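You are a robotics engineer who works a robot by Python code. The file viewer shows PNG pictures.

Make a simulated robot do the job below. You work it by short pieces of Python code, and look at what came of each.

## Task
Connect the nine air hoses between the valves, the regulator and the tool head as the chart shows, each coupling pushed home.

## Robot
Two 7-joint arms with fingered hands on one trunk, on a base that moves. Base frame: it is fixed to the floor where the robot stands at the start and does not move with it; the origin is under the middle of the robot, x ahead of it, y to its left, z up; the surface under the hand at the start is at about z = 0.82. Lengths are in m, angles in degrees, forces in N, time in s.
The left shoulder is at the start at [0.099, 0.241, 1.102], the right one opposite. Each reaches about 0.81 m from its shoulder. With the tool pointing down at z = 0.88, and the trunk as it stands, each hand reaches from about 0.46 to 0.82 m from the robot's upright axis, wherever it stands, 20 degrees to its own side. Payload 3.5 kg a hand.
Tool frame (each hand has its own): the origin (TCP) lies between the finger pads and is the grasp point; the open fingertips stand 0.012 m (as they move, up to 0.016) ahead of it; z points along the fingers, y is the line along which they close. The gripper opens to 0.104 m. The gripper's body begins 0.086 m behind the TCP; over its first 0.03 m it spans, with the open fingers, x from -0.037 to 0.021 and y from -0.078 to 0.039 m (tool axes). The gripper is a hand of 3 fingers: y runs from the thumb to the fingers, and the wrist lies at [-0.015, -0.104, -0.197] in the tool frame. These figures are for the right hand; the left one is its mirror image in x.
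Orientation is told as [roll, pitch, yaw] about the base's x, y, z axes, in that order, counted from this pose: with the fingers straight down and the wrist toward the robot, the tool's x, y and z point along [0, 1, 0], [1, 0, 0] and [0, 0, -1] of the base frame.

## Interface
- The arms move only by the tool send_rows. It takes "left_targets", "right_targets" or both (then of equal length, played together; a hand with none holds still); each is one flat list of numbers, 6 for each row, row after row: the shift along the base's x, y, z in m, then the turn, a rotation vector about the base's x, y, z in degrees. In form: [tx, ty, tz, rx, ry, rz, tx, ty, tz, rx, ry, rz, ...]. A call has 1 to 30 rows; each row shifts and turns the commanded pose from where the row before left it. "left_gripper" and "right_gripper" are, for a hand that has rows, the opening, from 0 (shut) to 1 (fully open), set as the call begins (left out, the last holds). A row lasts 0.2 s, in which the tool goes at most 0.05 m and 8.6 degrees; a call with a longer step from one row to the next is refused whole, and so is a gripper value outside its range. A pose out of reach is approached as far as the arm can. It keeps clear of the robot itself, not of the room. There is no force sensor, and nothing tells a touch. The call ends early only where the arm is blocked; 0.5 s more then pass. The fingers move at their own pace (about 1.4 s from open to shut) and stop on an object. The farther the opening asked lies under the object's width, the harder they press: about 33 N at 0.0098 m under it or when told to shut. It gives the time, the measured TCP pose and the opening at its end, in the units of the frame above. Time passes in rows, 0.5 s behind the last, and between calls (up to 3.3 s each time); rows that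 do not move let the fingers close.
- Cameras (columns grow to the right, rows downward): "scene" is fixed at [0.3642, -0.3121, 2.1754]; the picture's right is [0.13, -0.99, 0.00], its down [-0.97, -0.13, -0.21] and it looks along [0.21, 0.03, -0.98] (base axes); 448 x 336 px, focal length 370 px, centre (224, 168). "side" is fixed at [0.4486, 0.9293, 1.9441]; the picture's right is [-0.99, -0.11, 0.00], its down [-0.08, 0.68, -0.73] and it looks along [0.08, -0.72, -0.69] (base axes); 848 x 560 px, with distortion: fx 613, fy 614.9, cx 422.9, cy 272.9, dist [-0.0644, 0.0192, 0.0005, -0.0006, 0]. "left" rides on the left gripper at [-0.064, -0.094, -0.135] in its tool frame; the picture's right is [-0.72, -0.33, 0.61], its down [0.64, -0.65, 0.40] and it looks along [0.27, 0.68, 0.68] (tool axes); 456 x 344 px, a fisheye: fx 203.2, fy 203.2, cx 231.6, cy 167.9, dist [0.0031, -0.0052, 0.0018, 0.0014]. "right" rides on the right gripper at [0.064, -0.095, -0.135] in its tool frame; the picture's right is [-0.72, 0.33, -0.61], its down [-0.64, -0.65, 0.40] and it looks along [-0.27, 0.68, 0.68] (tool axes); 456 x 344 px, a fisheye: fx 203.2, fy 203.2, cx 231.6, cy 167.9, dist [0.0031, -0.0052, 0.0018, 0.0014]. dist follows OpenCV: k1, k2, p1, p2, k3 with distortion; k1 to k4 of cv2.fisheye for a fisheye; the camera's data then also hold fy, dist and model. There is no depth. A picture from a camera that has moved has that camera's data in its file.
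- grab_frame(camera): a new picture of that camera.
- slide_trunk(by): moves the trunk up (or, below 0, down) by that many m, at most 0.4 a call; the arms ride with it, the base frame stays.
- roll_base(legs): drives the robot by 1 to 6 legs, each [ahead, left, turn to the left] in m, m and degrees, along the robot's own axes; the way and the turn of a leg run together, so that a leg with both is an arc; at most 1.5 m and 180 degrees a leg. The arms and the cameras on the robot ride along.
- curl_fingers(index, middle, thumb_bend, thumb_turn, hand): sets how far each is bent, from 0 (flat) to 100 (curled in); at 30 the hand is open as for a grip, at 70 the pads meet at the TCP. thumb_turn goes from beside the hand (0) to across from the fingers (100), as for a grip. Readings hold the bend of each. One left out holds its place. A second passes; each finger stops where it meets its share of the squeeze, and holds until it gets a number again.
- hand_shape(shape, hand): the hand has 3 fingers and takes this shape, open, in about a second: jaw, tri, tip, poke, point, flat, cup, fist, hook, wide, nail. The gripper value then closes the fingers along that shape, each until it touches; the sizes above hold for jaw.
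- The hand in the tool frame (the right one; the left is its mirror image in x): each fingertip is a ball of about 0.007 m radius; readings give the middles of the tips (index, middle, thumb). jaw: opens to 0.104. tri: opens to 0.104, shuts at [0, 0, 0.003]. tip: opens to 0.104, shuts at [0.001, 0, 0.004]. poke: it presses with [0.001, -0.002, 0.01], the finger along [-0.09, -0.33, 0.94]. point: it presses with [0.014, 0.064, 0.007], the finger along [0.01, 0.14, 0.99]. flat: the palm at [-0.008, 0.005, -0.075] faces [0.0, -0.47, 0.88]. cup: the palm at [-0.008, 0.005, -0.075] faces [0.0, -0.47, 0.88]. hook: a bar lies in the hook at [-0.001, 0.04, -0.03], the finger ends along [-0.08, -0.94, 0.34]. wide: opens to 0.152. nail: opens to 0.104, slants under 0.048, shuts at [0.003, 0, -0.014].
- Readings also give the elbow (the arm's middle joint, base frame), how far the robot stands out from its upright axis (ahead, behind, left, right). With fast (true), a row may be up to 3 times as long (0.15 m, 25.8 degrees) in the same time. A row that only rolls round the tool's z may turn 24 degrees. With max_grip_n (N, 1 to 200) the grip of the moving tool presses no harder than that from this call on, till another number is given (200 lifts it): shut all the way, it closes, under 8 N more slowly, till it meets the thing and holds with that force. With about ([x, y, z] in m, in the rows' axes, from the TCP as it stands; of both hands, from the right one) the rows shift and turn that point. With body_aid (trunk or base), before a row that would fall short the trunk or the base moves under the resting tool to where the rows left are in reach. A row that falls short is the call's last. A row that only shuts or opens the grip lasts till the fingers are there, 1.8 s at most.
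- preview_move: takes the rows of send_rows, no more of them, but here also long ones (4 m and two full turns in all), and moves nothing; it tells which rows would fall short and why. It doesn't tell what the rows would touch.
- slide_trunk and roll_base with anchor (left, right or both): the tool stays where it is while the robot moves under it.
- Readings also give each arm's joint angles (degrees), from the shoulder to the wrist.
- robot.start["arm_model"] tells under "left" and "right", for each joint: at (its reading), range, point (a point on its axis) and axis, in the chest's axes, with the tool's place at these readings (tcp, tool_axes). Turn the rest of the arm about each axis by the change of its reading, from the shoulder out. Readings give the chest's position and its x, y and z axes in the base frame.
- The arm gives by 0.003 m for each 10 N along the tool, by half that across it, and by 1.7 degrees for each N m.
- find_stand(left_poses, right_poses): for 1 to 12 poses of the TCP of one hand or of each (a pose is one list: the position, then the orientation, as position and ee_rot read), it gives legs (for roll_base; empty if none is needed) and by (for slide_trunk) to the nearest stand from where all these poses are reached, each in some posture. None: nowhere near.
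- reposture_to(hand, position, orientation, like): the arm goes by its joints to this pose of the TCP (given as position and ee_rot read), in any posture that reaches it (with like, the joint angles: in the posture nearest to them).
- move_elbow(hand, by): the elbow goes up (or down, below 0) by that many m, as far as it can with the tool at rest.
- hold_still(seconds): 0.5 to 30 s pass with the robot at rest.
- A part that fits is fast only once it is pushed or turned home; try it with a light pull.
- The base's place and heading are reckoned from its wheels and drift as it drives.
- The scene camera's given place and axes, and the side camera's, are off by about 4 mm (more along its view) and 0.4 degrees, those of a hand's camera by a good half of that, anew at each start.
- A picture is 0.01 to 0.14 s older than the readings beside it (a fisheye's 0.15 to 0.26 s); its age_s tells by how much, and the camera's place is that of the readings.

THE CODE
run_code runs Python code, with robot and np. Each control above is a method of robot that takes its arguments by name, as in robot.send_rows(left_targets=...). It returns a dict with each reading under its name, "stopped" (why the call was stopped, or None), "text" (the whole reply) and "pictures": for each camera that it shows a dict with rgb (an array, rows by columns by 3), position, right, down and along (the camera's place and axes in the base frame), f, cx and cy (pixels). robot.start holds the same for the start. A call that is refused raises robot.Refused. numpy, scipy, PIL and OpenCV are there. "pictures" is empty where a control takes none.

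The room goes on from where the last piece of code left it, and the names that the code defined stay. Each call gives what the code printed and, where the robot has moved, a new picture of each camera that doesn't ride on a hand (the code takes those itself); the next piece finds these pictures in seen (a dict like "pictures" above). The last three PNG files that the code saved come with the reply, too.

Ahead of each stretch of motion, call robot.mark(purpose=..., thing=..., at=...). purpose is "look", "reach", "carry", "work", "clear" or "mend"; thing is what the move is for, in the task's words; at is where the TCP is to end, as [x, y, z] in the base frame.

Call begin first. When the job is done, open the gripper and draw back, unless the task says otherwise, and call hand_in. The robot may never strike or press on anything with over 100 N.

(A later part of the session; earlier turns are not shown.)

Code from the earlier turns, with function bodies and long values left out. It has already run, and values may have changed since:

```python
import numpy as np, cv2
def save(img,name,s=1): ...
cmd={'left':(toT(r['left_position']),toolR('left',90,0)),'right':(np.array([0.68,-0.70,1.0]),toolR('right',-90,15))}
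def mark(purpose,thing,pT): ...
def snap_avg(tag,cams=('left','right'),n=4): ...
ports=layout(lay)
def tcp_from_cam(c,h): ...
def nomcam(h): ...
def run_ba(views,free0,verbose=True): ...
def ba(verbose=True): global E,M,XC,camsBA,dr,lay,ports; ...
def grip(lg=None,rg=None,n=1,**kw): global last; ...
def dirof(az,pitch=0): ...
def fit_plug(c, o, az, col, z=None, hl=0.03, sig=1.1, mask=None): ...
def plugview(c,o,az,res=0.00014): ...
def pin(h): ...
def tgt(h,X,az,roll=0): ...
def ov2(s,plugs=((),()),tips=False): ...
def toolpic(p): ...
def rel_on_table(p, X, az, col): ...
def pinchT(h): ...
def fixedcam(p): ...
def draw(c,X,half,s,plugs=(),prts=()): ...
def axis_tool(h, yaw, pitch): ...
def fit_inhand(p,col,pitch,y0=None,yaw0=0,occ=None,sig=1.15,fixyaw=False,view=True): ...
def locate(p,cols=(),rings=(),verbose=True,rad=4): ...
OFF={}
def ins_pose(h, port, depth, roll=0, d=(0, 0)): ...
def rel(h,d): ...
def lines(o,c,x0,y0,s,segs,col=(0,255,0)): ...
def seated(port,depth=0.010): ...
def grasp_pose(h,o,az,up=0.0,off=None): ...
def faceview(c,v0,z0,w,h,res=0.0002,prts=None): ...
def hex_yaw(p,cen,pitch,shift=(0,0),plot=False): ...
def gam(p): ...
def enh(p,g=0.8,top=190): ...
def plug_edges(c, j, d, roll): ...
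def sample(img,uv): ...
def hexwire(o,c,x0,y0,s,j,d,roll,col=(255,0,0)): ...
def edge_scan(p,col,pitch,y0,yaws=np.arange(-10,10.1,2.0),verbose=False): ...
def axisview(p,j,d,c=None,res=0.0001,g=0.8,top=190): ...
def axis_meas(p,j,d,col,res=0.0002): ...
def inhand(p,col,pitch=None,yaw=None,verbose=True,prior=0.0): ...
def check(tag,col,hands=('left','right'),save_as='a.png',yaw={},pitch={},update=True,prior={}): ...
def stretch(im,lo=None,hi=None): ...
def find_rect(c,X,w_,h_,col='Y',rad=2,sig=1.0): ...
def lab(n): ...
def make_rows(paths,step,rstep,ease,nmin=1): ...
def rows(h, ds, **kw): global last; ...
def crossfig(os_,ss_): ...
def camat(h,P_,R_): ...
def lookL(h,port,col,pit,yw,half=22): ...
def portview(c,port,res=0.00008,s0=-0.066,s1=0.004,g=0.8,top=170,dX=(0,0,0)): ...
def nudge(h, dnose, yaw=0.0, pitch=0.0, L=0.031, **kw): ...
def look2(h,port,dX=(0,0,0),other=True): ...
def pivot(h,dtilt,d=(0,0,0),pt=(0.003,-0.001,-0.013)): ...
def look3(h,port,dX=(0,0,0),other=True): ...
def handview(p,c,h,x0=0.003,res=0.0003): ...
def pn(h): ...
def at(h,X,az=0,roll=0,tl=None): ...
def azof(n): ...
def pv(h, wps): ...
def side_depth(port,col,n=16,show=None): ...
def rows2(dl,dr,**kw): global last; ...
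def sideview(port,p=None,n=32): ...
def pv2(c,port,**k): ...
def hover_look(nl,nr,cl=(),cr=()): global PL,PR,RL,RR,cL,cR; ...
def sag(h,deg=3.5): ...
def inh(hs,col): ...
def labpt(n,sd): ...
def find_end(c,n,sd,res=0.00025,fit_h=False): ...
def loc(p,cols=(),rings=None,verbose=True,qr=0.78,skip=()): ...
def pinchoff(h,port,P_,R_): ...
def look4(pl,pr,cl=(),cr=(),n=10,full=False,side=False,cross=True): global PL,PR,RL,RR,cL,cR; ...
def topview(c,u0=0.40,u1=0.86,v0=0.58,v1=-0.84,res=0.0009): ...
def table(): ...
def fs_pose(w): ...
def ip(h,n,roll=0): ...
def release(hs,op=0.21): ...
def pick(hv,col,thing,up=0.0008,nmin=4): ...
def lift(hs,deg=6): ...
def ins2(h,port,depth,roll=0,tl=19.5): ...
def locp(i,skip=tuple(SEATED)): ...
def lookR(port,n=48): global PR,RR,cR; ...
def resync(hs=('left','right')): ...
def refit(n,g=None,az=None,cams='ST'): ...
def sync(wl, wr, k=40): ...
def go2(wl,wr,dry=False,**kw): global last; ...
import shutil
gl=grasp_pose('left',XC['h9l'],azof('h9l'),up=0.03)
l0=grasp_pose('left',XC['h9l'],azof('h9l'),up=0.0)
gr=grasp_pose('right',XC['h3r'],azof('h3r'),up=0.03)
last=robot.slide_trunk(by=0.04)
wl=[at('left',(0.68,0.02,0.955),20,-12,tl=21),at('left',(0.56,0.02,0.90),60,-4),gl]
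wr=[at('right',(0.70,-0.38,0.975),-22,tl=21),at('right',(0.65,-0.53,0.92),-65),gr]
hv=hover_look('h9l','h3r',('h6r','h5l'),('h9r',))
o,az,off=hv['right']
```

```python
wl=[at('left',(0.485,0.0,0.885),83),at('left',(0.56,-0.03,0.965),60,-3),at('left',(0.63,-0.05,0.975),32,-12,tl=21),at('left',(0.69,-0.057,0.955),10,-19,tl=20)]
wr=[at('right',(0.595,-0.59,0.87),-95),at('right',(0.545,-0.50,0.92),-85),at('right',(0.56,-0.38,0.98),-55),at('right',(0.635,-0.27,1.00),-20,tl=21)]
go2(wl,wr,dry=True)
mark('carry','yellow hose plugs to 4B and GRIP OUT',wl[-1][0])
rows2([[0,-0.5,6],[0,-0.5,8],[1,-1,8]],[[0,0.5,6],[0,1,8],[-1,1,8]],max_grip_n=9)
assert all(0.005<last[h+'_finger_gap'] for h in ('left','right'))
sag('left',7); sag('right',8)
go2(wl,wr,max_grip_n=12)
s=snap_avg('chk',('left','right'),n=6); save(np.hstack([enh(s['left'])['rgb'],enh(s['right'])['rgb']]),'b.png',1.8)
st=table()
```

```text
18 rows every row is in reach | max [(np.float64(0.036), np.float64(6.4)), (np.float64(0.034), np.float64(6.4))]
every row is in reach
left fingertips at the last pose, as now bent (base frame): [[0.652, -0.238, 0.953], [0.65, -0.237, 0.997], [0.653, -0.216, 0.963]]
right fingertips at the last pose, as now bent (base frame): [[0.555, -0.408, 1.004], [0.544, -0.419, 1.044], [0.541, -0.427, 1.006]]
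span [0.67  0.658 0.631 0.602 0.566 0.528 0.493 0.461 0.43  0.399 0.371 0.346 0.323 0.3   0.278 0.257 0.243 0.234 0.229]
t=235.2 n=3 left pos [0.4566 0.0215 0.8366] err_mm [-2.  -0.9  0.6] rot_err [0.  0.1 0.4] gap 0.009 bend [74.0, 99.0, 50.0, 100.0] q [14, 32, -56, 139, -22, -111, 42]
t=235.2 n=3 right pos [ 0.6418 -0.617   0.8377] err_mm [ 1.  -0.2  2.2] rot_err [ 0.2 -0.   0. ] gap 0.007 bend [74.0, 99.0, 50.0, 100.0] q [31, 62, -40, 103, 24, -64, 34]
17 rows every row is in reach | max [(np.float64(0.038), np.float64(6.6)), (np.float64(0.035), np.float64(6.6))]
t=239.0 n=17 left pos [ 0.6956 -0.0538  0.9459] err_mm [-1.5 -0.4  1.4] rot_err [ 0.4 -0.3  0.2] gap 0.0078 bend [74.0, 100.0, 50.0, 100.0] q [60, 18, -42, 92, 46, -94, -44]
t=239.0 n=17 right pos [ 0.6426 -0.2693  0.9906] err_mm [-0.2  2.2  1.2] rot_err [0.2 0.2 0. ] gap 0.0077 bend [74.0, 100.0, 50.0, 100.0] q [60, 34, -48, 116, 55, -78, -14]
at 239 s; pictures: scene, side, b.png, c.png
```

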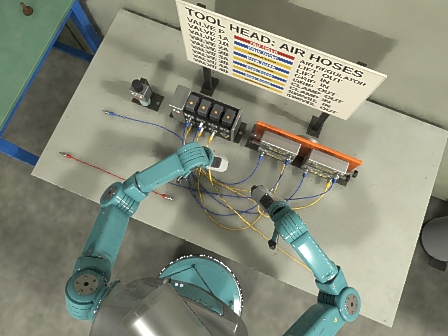

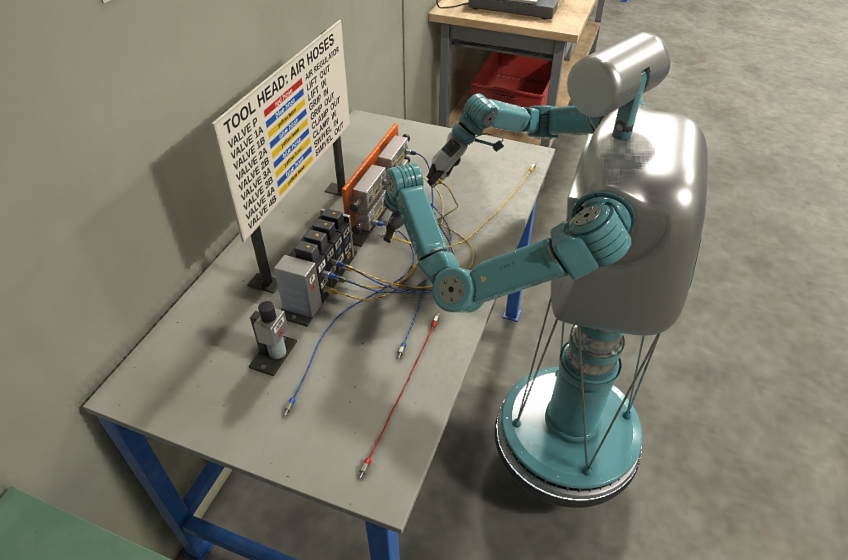

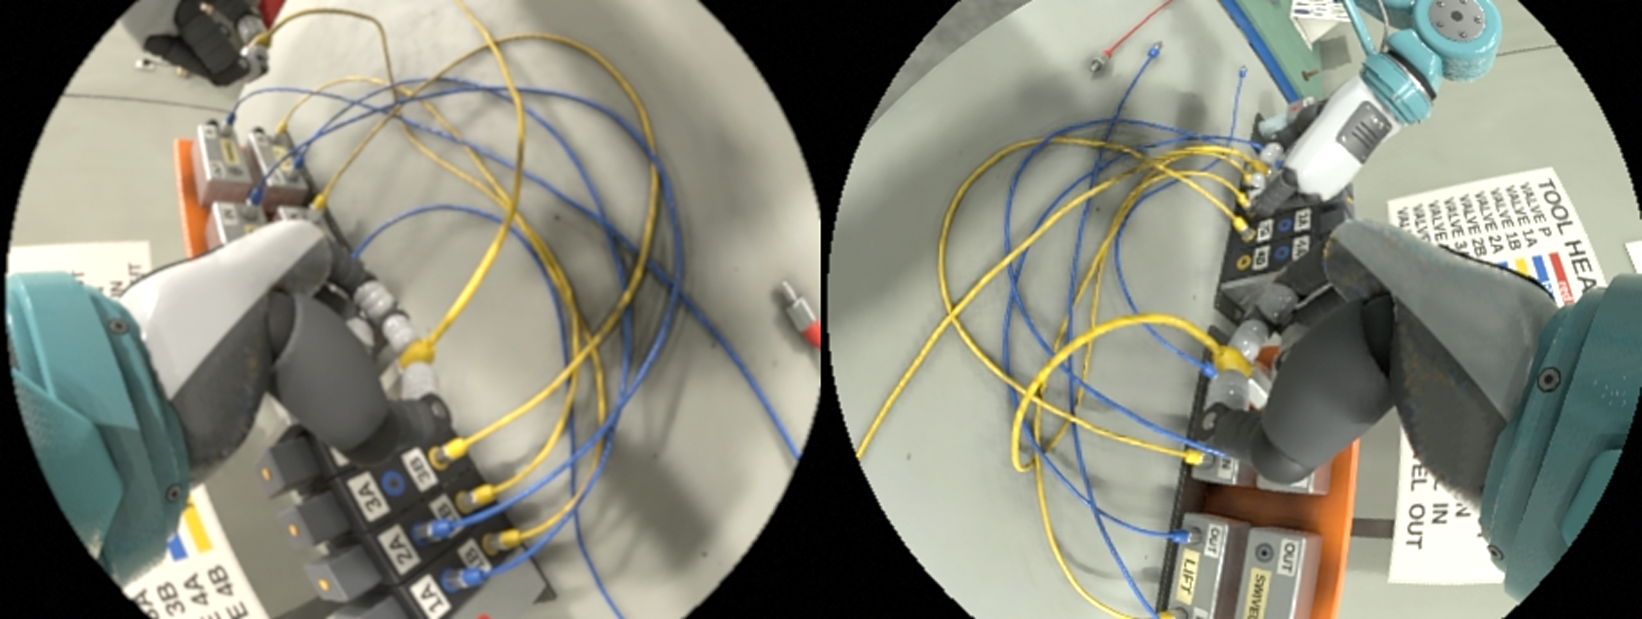

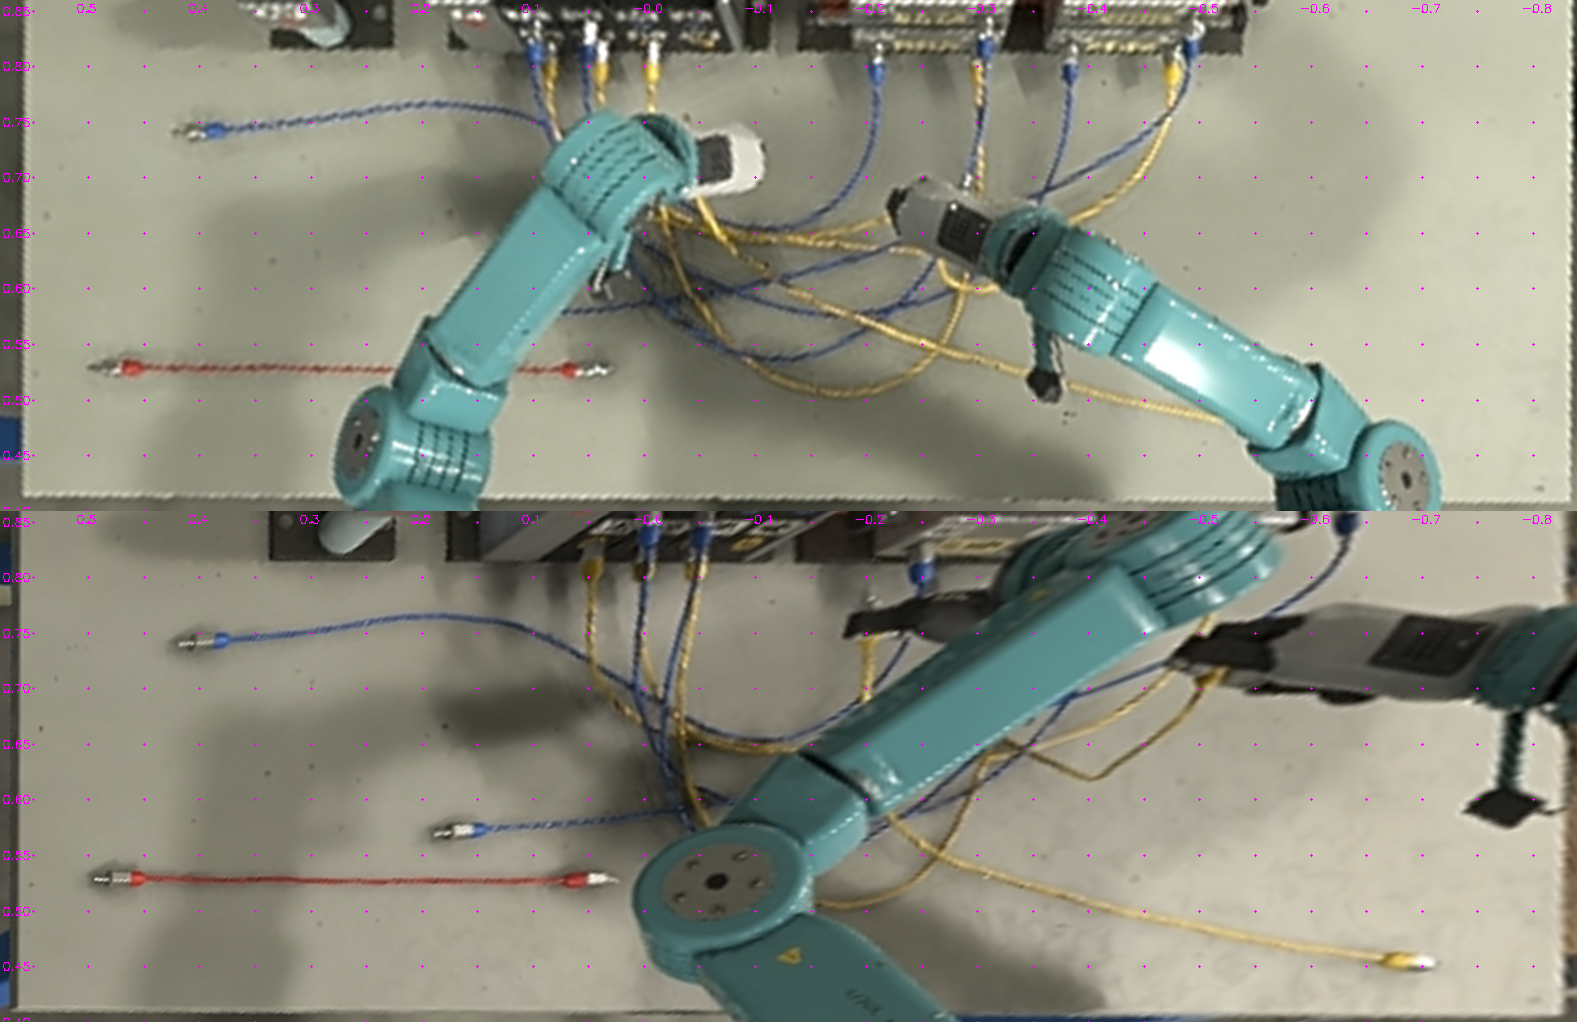

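```python
last=robot.slide_trunk(by=-0.05); resync()
OFF['left']=np.array([-0.002,-0.0005,0.0]); OFF['right']=np.array([-0.001,0.001,-0.001])
fl=ins2('left','4B',-0.006,-22); fr=ins2('right','GRIP OUT',-0.012)
wl=[(fl[0]+[-0.035,0,0.014],fl[1]),fl]; wr=[(fr[0]+[-0.05,-0.008,0.01],fr[1]),fr]
go2(wl,wr,dry=True)
```

```text
left shift [ -0.3  -0.5 -49.2] rot [0.1 0.1 0.1] [62.3, 20.6, -44.1, 95.6, 48.6, -93.7, -40.0]
right shift [ -1.3   0.9 -47.7] rot [0.2 0.2 0.1] [61.2, 34.9, -47.4, 119.5, 54.1, -79.8, -12.4]
[0.1494, -0.2162, 1.1561] [[0.9547, -0.2439, -0.1706], [0.2476, 0.9689, 0.0], [0.1653, -0.0422, 0.9853]] [-0.25, 0.504] None
left plug el 3.2 az -0.7
right plug el 5.5 az -0.1
7 rows every row is in reach | max [(np.float64(0.02), np.float64(2.9)), (np.float64(0.03), np.float64(6.0))]
every row is in reach
left fingertips at the last pose, as now bent (base frame): [[0.73, -0.254, 0.852], [0.725, -0.259, 0.898], [0.734, -0.233, 0.861]]
right fingertips at the last pose, as now bent (base frame): [[0.687, -0.379, 0.934], [0.681, -0.391, 0.98], [0.682, -0.402, 0.936]]
span [0.229 0.218 0.2   0.188 0.18  0.177 0.175 0.175]
at 240 s; pictures: scene, side
```

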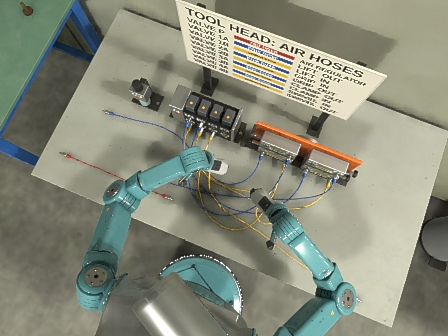

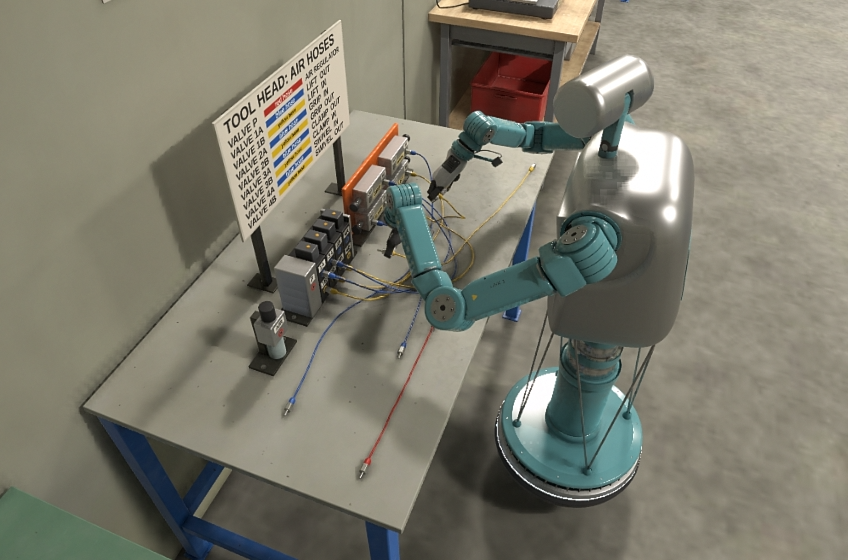

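```python
print(last['left_elbow'],last['right_elbow'])
mark('carry','yellow hose plugs to 4B and GRIP OUT',fl[0])
go2(wl,wr,max_grip_n=12)
print(last['left_elbow'],last['right_elbow'])
s=look4('4B','GRIP OUT',side=False,full=True,n=16)
save(np.hstack([sideview('GRIP OUT'),sideview('4B')]),'c.png')
```

```text
[0.4828, 0.0357, 0.9902] [0.2815, -0.6565, 1.0051]
7 rows every row is in reach | max [(np.float64(0.02), np.float64(2.9)), (np.float64(0.03), np.float64(6.0))]
t=242.3 n=7 left pos [ 0.7764 -0.0507  0.845 ] err_mm [-3.3  1.1  1. ] rot_err [ 0.2  0.2 -0.2] gap 0.0078 bend [74.0, 100.0, 50.0, 100.0] q [69, 12, -48, 63, 51, -81, -65]
t=242.3 n=7 right pos [ 0.7679 -0.2113  0.9214] err_mm [-0.7 -3.4 -0.2] rot_err [0.2 0.1 0. ] gap 0.0073 bend [74.0, 100.0, 50.0, 100.0] q [74, 15, -50, 70, 71, -71, -56]
[0.4966, -0.0117, 1.0167] [0.3618, -0.577, 1.0395]
left tcp [ 0.7755 -0.0503  0.8425] -cmd [-4.2  1.4 -1.6] rot [ 0.2  0.2 -0.1] *2B(0.4,0.1) *3B(0.0,-0.2) 3A(-0.1,-0.0) 4A(0.1,0.1) GR<(0.1,-0.1)
right tcp [ 0.7677 -0.2097  0.9183] -cmd [-0.9 -1.9 -3.3] rot [ 0.1  0.1 -0.1] *CLAMP OUT(0.4,-1.1) *GRIP IN(0.5,-1.4) P(-0.3,0.2) GR>(-0.3,0.2) CL<(0.4,-0.2) CL>(-0.1,0.1)
   right pinch-port u -50.1 v -2.9 z -5.8
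   left pinch-port u -42.9 v 3.3 z -6.0
at 242 s; pictures: scene, side, b.png, a.png, c.png
```

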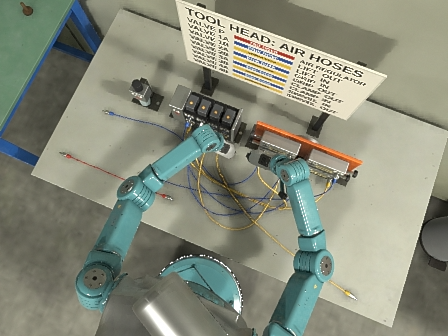

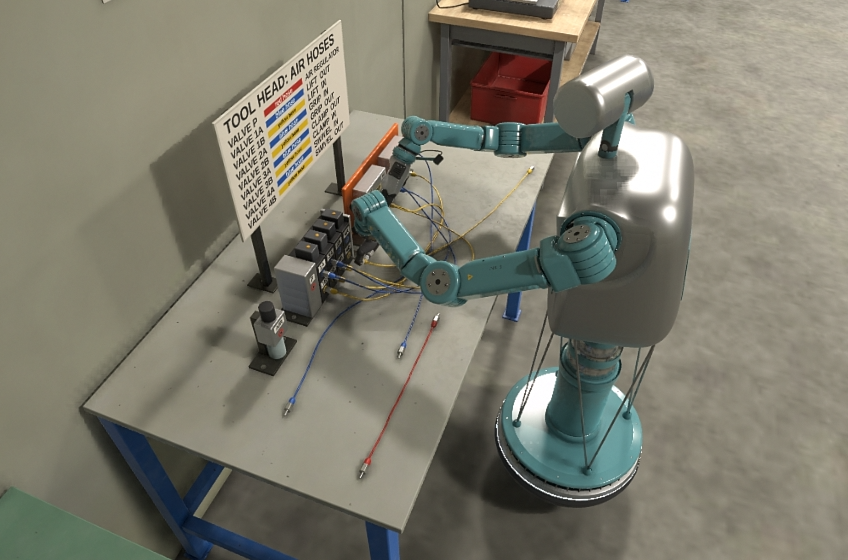

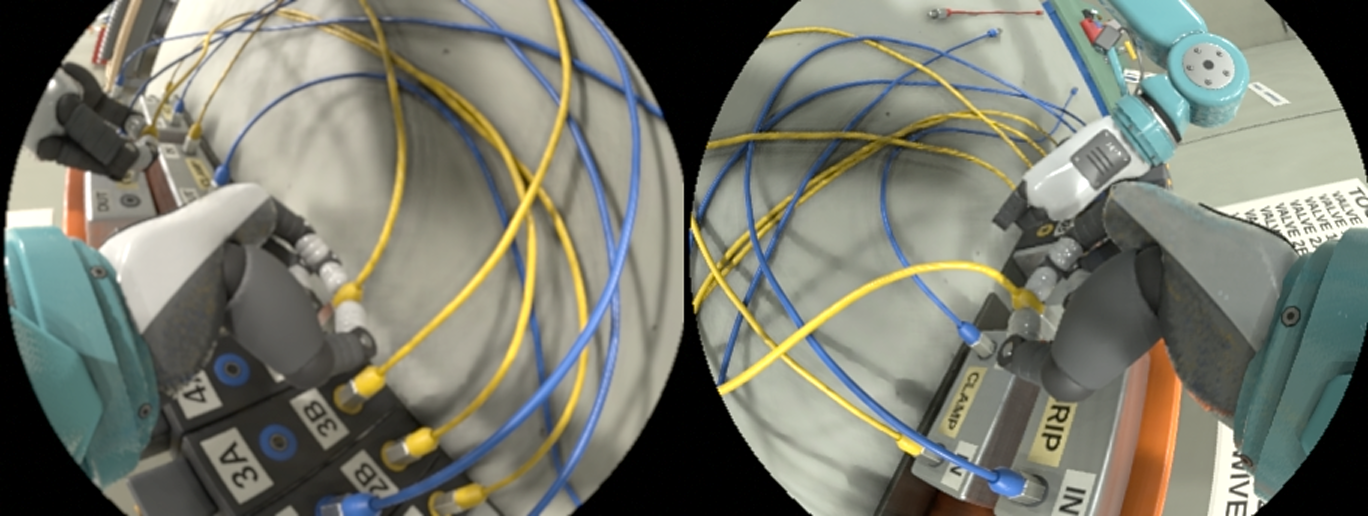

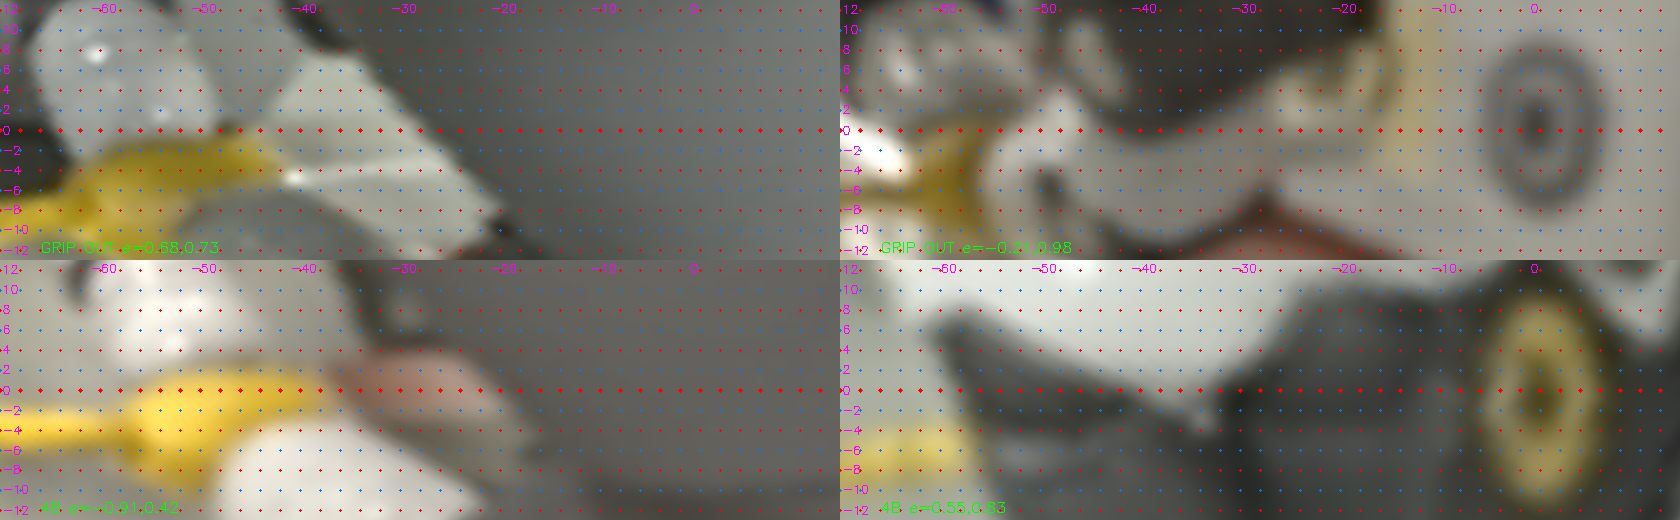

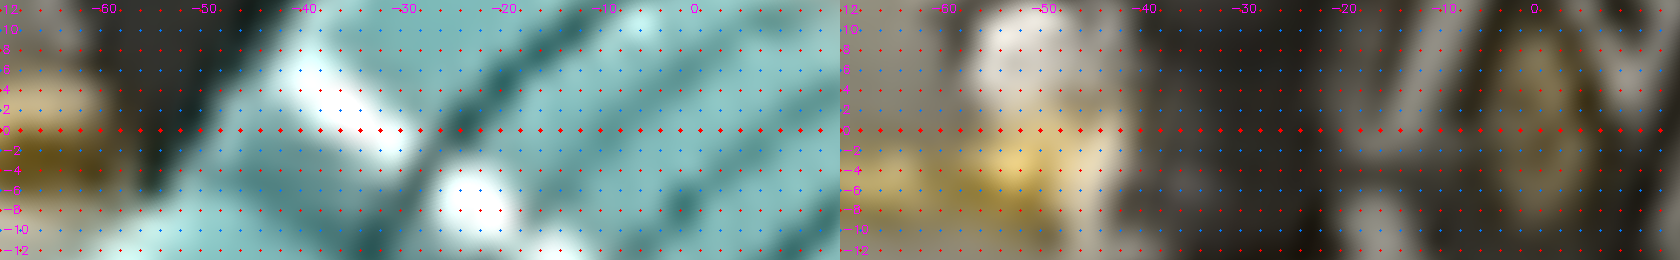

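```python
mark('work','hose plugs into 4B and GRIP OUT',cmd['left'][0]+[0.012,-0.002,0.004])
rows2([[1.5,-1,1.7],[1.5,-0.8,1.5],[0.8,-0.4,0.7],[0,0,0]],[[4.5,1.3,0.8],[4,1.2,0.6],[2,0.5,0.3],[0,0,0]],max_grip_n=12)
s=look4('4B','GRIP OUT',n=20)
save(sideview('4B'),'c.png')
```

```text
t=243.3 n=4 left pos [ 0.7813 -0.0534  0.8486] err_mm [-2.2  0.6  0.7] rot_err [ 0.2  0.2 -0.2] gap 0.0078 bend [74.0, 100.0, 50.0, 100.0] q [70, 11, -48, 61, 51, -81, -65]
t=243.3 n=4 right pos [ 0.7786 -0.2059  0.9221] err_mm [-0.5 -1.  -1.2] rot_err [ 0.2  0.1 -0.1] gap 0.0073 bend [74.0, 100.0, 50.0, 100.0] q [76, 13, -50, 65, 72, -71, -58]
left tcp [ 0.7804 -0.0534  0.847 ] -cmd [-3.1  0.5 -0.9] rot [ 0.2  0.2 -0.1] *2B(0.4,0.2) *3B(-0.0,0.0) 3A(-0.0,0.0)
right tcp [ 0.7787 -0.2062  0.9208] -cmd [-0.5 -1.4 -2.5] rot [ 0.2  0.2 -0.1] *CLAMP OUT(0.3,-1.0) GR>(-0.2,0.1) CL<(0.1,-0.2) CL>(-0.1,0.2)
   right pinch-port u -39.1 v 0.6 z -3.3
   left pinch-port u -38.1 v 0.2 z -1.4
at 243 s; pictures: scene, side, a.png, c.png
```

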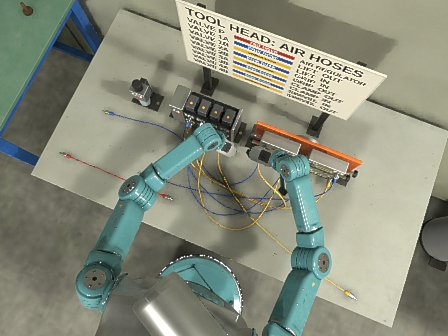

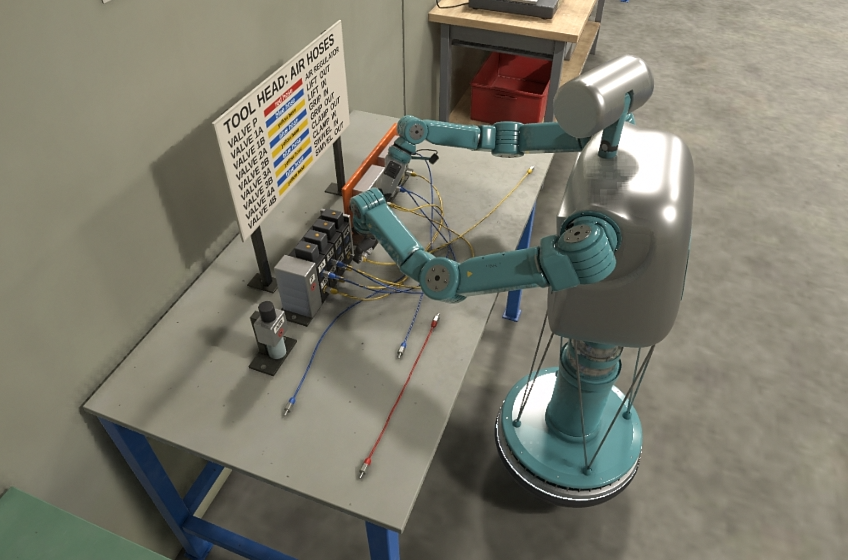

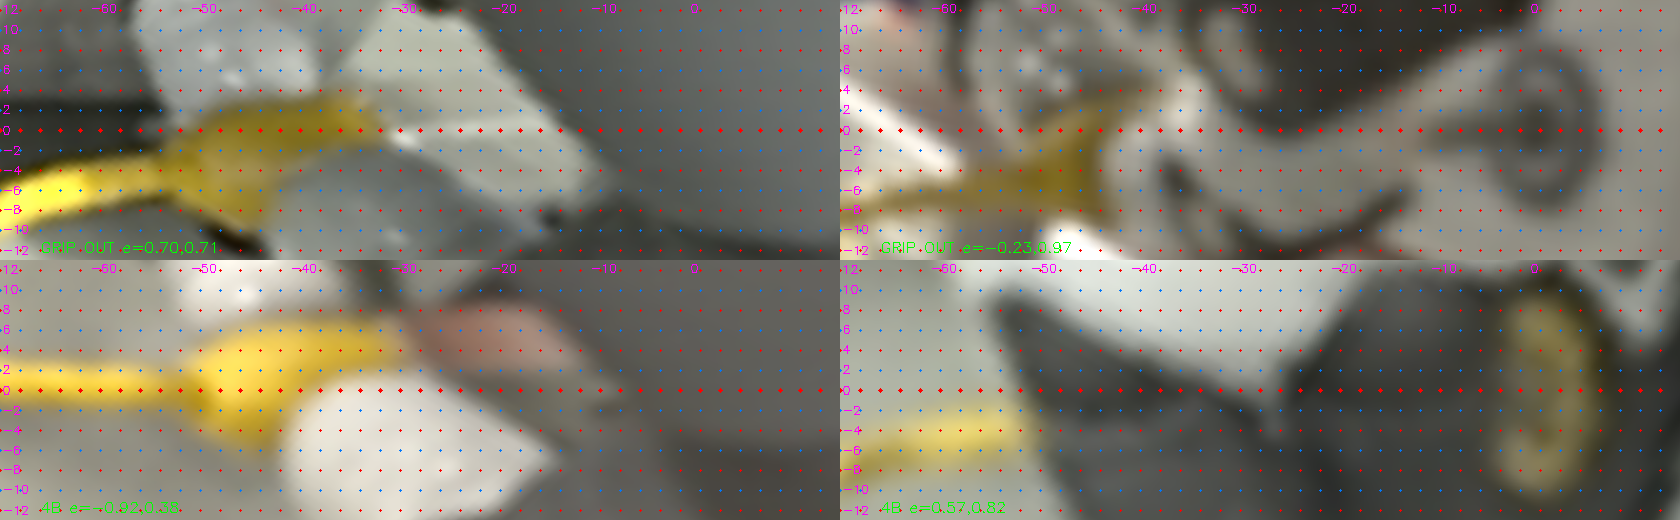

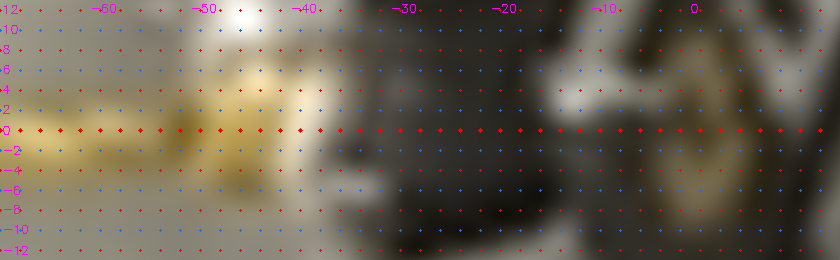

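```python
rows2([[2,0.6,-0.5],[2.3,0,0],[2.3,0.2,0],[0,0,0]],[[2,0,0],[2.2,0,0],[2.2,0,0],[0,0,0]],max_grip_n=12)
s=look4('4B','GRIP OUT',n=12)
save(sideview('4B'),'c.png')
```

```text
t=244.6 n=4 left pos [ 0.7864 -0.0539  0.8462] err_mm [-3.7 -0.7 -1.2] rot_err [ 0.2  0.2 -0.2] gap 0.0079 bend [74.0, 100.0, 50.0, 100.0] q [71, 10, -48, 58, 51, -80, -67]
t=244.6 n=4 right pos [ 0.7839 -0.2046  0.9229] err_mm [-1.7  0.2 -0.4] rot_err [ 0.2  0.1 -0.1] gap 0.0073 bend [74.0, 100.0, 50.0, 100.0] q [76, 12, -50, 62, 72, -70, -60]
left tcp [ 0.7861 -0.0541  0.8453] -cmd [-4.1 -0.9 -2.1] rot [ 0.2  0.2 -0.1] *2B(0.5,0.3) *3B(-0.1,0.1) *2A(0.1,-0.9) 3A(-0.0,0.1)
right tcp [ 0.7844 -0.205   0.9218] -cmd [-1.2 -0.2 -1.5] rot [ 0.2  0.1 -0.1] *CLAMP OUT(0.3,-0.6) *GRIP IN(0.2,-1.5) GR>(-0.4,0.1) CL<(0.2,0.2) CL>(0.1,0.2)
   right pinch-port u -33.4 v 1.8 z -2.3
   left pinch-port u -32.4 v -0.5 z -3.1
at 245 s; pictures: scene, side, a.png, c.png
```

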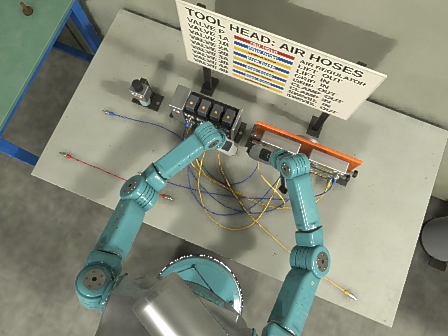

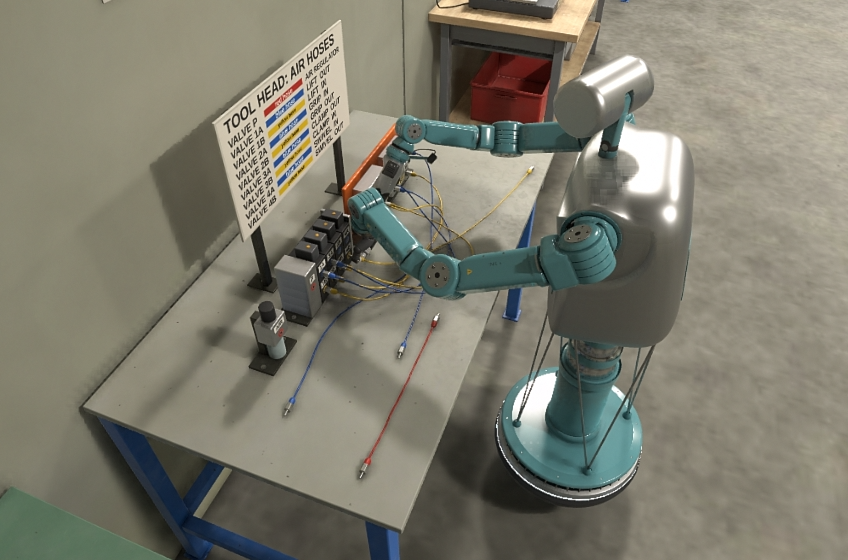

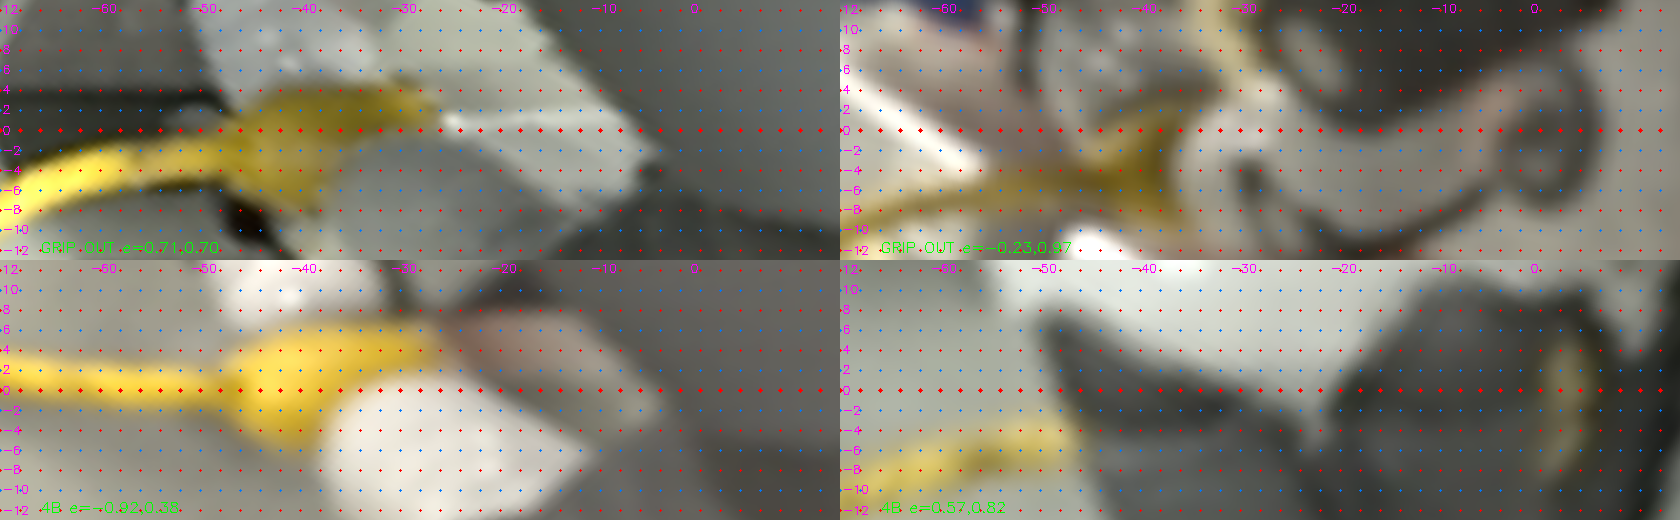

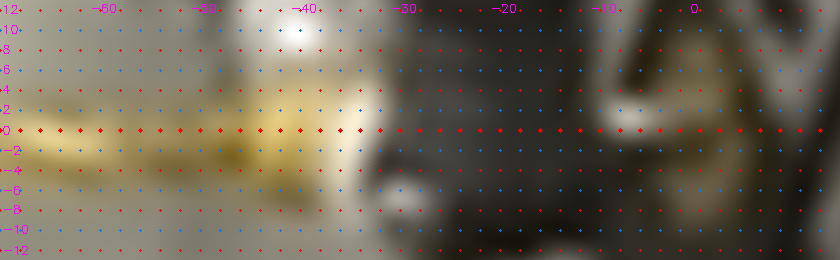

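```python
rows2([[0.8,0.4,1.0],[1,0.4,0.9],[1.2,0.4,0.7],[0,0,0]],[[0.8,-0.4,1.1],[1,-0.4,1.0],[1.2,-0.3,0.8],[0,0,0]],max_grip_n=12)
s=look4('4B','GRIP OUT',n=10)
```

```text
t=245.9 n=4 left pos [ 0.7895 -0.0538  0.8498] err_mm [-3.6 -1.8 -0.2] rot_err [ 0.1  0.5 -0.2] gap 0.0077 bend [74.0, 100.0, 50.0, 100.0] q [72, 10, -47, 57, 51, -80, -67]
t=245.9 n=4 right pos [ 0.7866 -0.2047  0.9273] err_mm [-2.   1.3  1.1] rot_err [0.2 0.2 0. ] gap 0.0076 bend [75.0, 100.0, 50.0, 100.0] q [77, 11, -50, 61, 72, -71, -60]
left tcp [ 0.7892 -0.0537  0.8485] -cmd [-3.9 -1.8 -1.6] rot [ 0.2  0.4 -0.2] *2B(0.7,-0.0) *3B(-0.1,0.1) *2A(-0.5,-0.5) 3A(0.0,-0.0)
right tcp [ 0.7862 -0.2057  0.9253] -cmd [-2.3  0.3 -0.9] rot [ 0.2  0.1 -0. ] *CLAMP OUT(0.4,-0.5) *GRIP IN(0.2,-1.9) GR>(-0.5,-0.0) CL<(0.1,0.2) CL>(0.0,0.2)
   right pinch-port u -31.6 v 1.2 z 1.2
   left pinch-port u -29.2 v -0.1 z 0.1
at 246 s; pictures: scene, side, a.png
```

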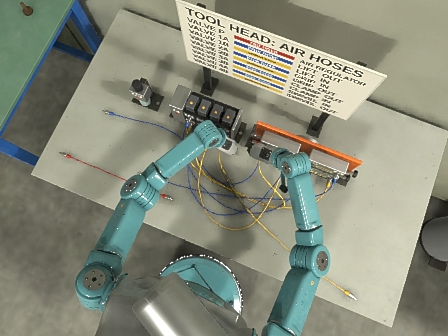

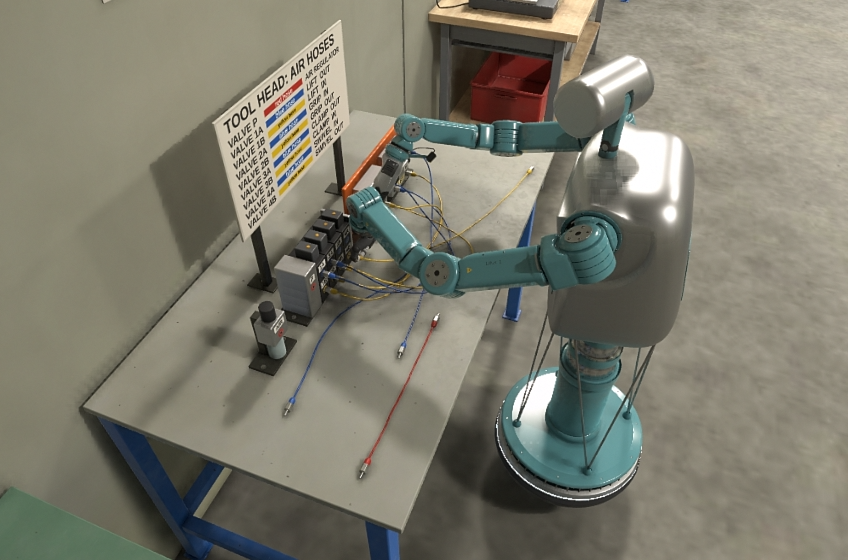

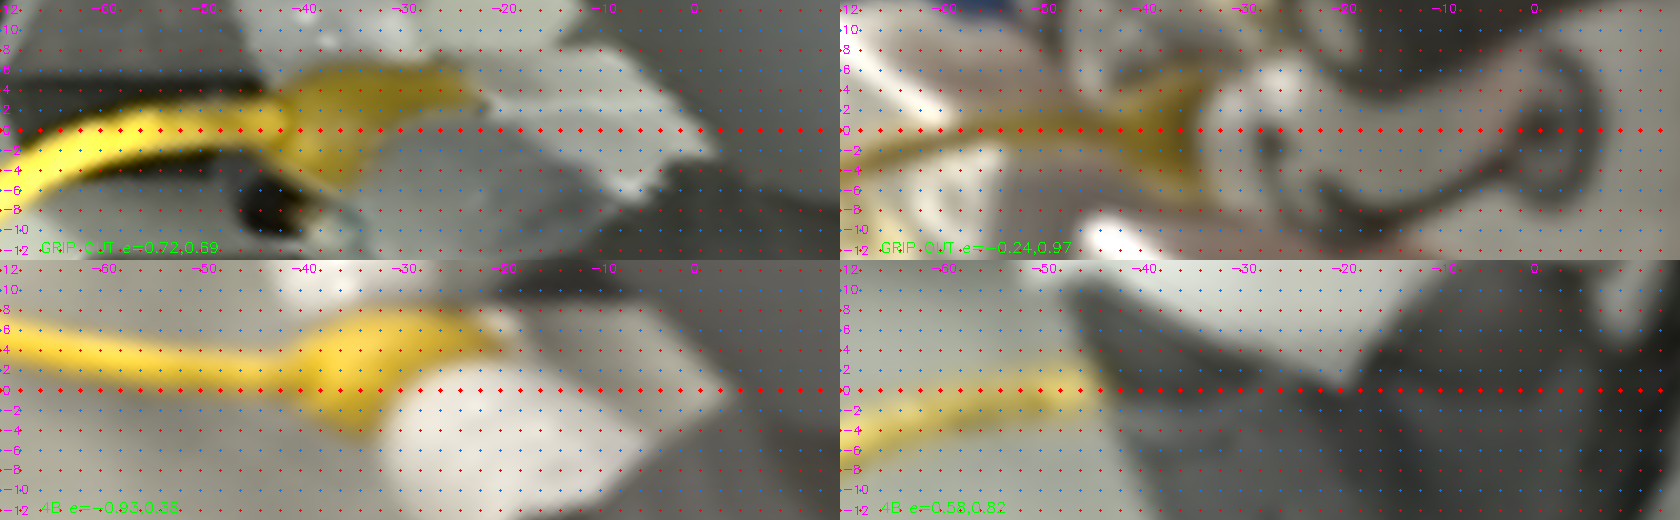

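```python
rows2([[1.5,0.8,-0.2],[3,0.5,0],[3,0.4,0],[3,0.4,0],[2,0.3,0],[0,0,0]],None,max_grip_n=24)
s=look4('4B',None,n=8); shutil.copy('a.png','b.png')
rows2([[-3,-0.6,0],[-2.5,-0.6,0],[0,0,0],[0,0,0],[0,0,0],[0,0,0],[0,0,0]],[[0,0,0],[2,0,0],[3,-0.3,0],[3,-0.3,0],[3,-0.3,0],[2.5,-0.3,0],[0,0,0]],max_grip_n=24)
s=look4('4B','GRIP OUT',n=8)
```

```text
t=247.2 n=6 left pos [ 0.7967 -0.0519  0.8494] err_mm [-8.9 -2.3 -0.4] rot_err [ 0.1  0.5 -0.3] gap 0.0075 bend [75.0, 100.0, 50.0, 100.0] q [74, 8, -47, 52, 52, -79, -70]
left tcp [ 0.7961 -0.0519  0.8482] -cmd [-9.5 -2.3 -1.6] rot [ 0.1  0.4 -0.3] *2B(0.3,0.1) *3B(-0.4,0.4) 3A(0.1,-0.1)
right tcp [ 0.7861 -0.2059  0.9261] -cmd [-2.5  0.  -0.1] rot [ 0.2  0.  -0.1] *CLAMP OUT(0.4,-0.5) *GRIP IN(0.4,-1.7) GR>(-0.4,-0.0) CL<(0.2,0.1) CL>(0.0,0.2)
   left pinch-port u -22.3 v 1.8 z -0.2
t=248.8 n=7 left pos [ 0.7958 -0.0503  0.8492] err_mm [-4.3  0.5 -0.6] rot_err [ 0.1  0.2 -0. ] gap 0.0068 bend [74.0, 100.0, 50.0, 100.0] q [73, 9, -47, 54, 52, -79, -69]
t=248.8 n=7 right pos [ 0.7953 -0.2055  0.9274] err_mm [-6.8  1.6  1.2] rot_err [0.3 0.3 0.1] gap 0.0068 bend [75.0, 100.0, 50.0, 100.0] q [78, 9, -49, 56, 73, -70, -64]
left tcp [ 0.7962 -0.0514  0.8488] -cmd [-3.9 -0.6 -1. ] rot [ 0.2  0.2 -0.1] *2B(0.1,0.3) *3B(-0.5,0.4) 3A(-0.1,-0.1)
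right tcp [ 0.7947 -0.2051  0.9258] -cmd [-7.4  2.  -0.4] rot [0.4 0.3 0.1] *CLAMP OUT(0.0,-0.3) *GRIP IN(0.3,-2.1) P(0.3,-0.1) GR>(-0.5,-0.3) CL<(0.0,0.2) CL>(-0.1,0.3)
   right pinch-port u -23.1 v 1.6 z 1.8
   left pinch-port u -22.3 v 2.2 z 0.4
at 249 s; pictures: scene, side, b.png, a.png
```

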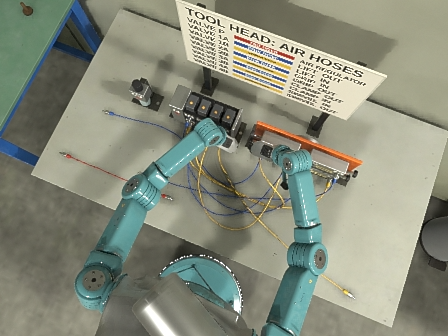

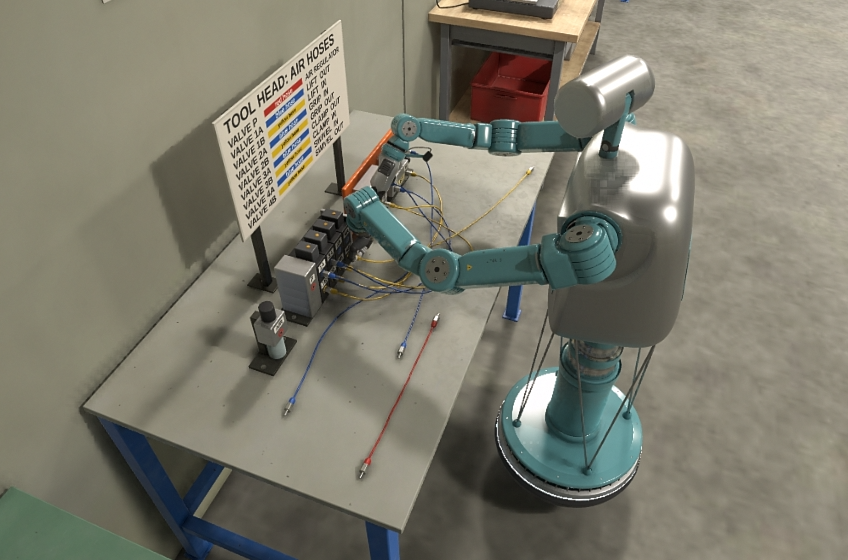

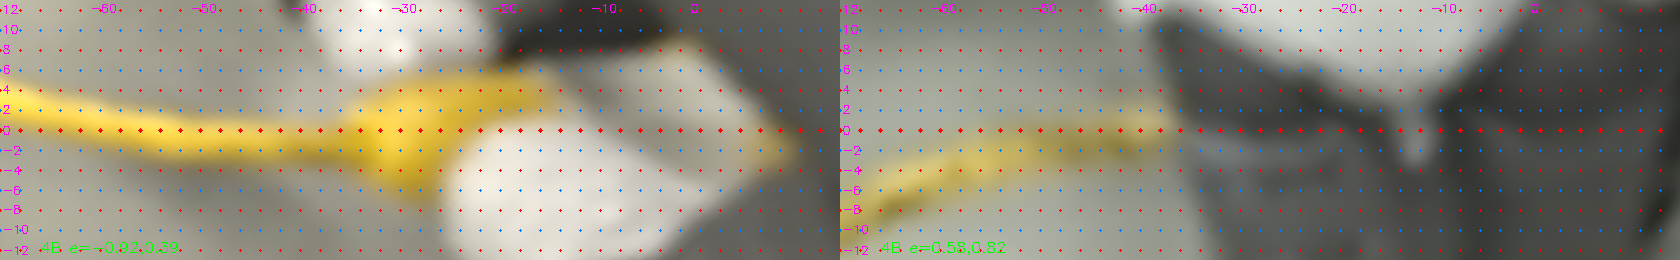

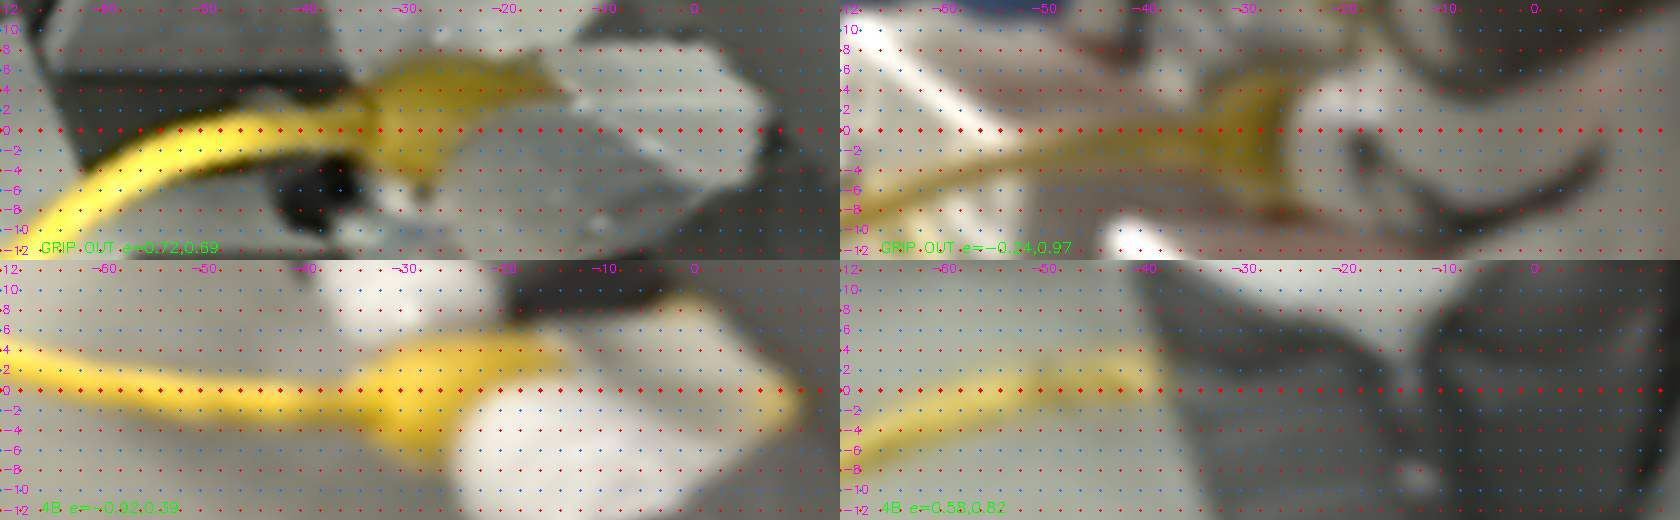

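```python
rows2([[-1.5,-0.7,0],[-2,-0.7,0],[-2,-0.6,0],[0,0,0]],[[-3.5,0.2,-0.4],[-3.5,0.2,-0.3],[-2.8,0.2,0],[0,0,0]],max_grip_n=12)
s=look4('4B','GRIP OUT',n=8)
st=table(); cS=fixedcam(st['side']); cT=fixedcam(st['scene'])
refit('h9r',(0.456,-0.655),-99); refit('h1l'); refit('h5l')
```

```text
t=250.0 n=4 left pos [ 0.7924 -0.0536  0.8498] err_mm [-2.2 -0.9 -0. ] rot_err [0.1 0.1 0.2] gap 0.0067 bend [74.0, 100.0, 50.0, 100.0] q [72, 10, -47, 56, 51, -80, -68]
t=250.0 n=4 right pos [ 0.7943 -0.2066  0.9257] err_mm [ 2.  -0.1  0.2] rot_err [ 0.2 -0.  -0.3] gap 0.0061 bend [74.0, 100.0, 50.0, 100.0] q [78, 10, -49, 59, 72, -70, -62]
left tcp [ 0.7934 -0.053   0.8487] -cmd [-1.2 -0.2 -1.1] rot [0.2 0.  0.2] *2B(-0.3,0.5) *3B(-0.4,0.8) 3A(0.1,0.0)
right tcp [ 0.7944 -0.2065  0.9247] -cmd [ 2.1  0.1 -0.8] rot [ 0.2  0.  -0.3] *CLAMP OUT(0.2,-0.5) *GRIP IN(0.2,-1.7) GR>(-0.6,0.1) CL<(0.4,0.1) CL>(0.0,0.3)
   right pinch-port u -23.5 v 0.4 z 0.6
   left pinch-port u -25.0 v 0.6 z 0.3
h9r [ 0.4515 -0.7015  0.8258] [(array([ 0.4596, -0.6508,  0.8258]), np.float64(-104.6), np.float64(0.97)), (array([ 0.4595, -0.6511,  0.8258]), np.float64(-104.1), np.float64(0.98))]
h1l [0.7418 0.3855 0.8257] [(array([0.742 , 0.3853, 0.8257]), np.float64(95.5), np.float64(1.0)), (array([0.742 , 0.3856, 0.8257]), np.float64(94.7), np.float64(0.99))]
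h5l [0.5721 0.1555 0.8258] [(array([0.5718, 0.1552, 0.8258]), np.float64(94.4), np.float64(0.98)), (array([0.5666, 0.129 , 0.8258]), np.float64(70.6), np.float64(0.63))]
at 250 s; pictures: scene, side, a.png, c.png
```

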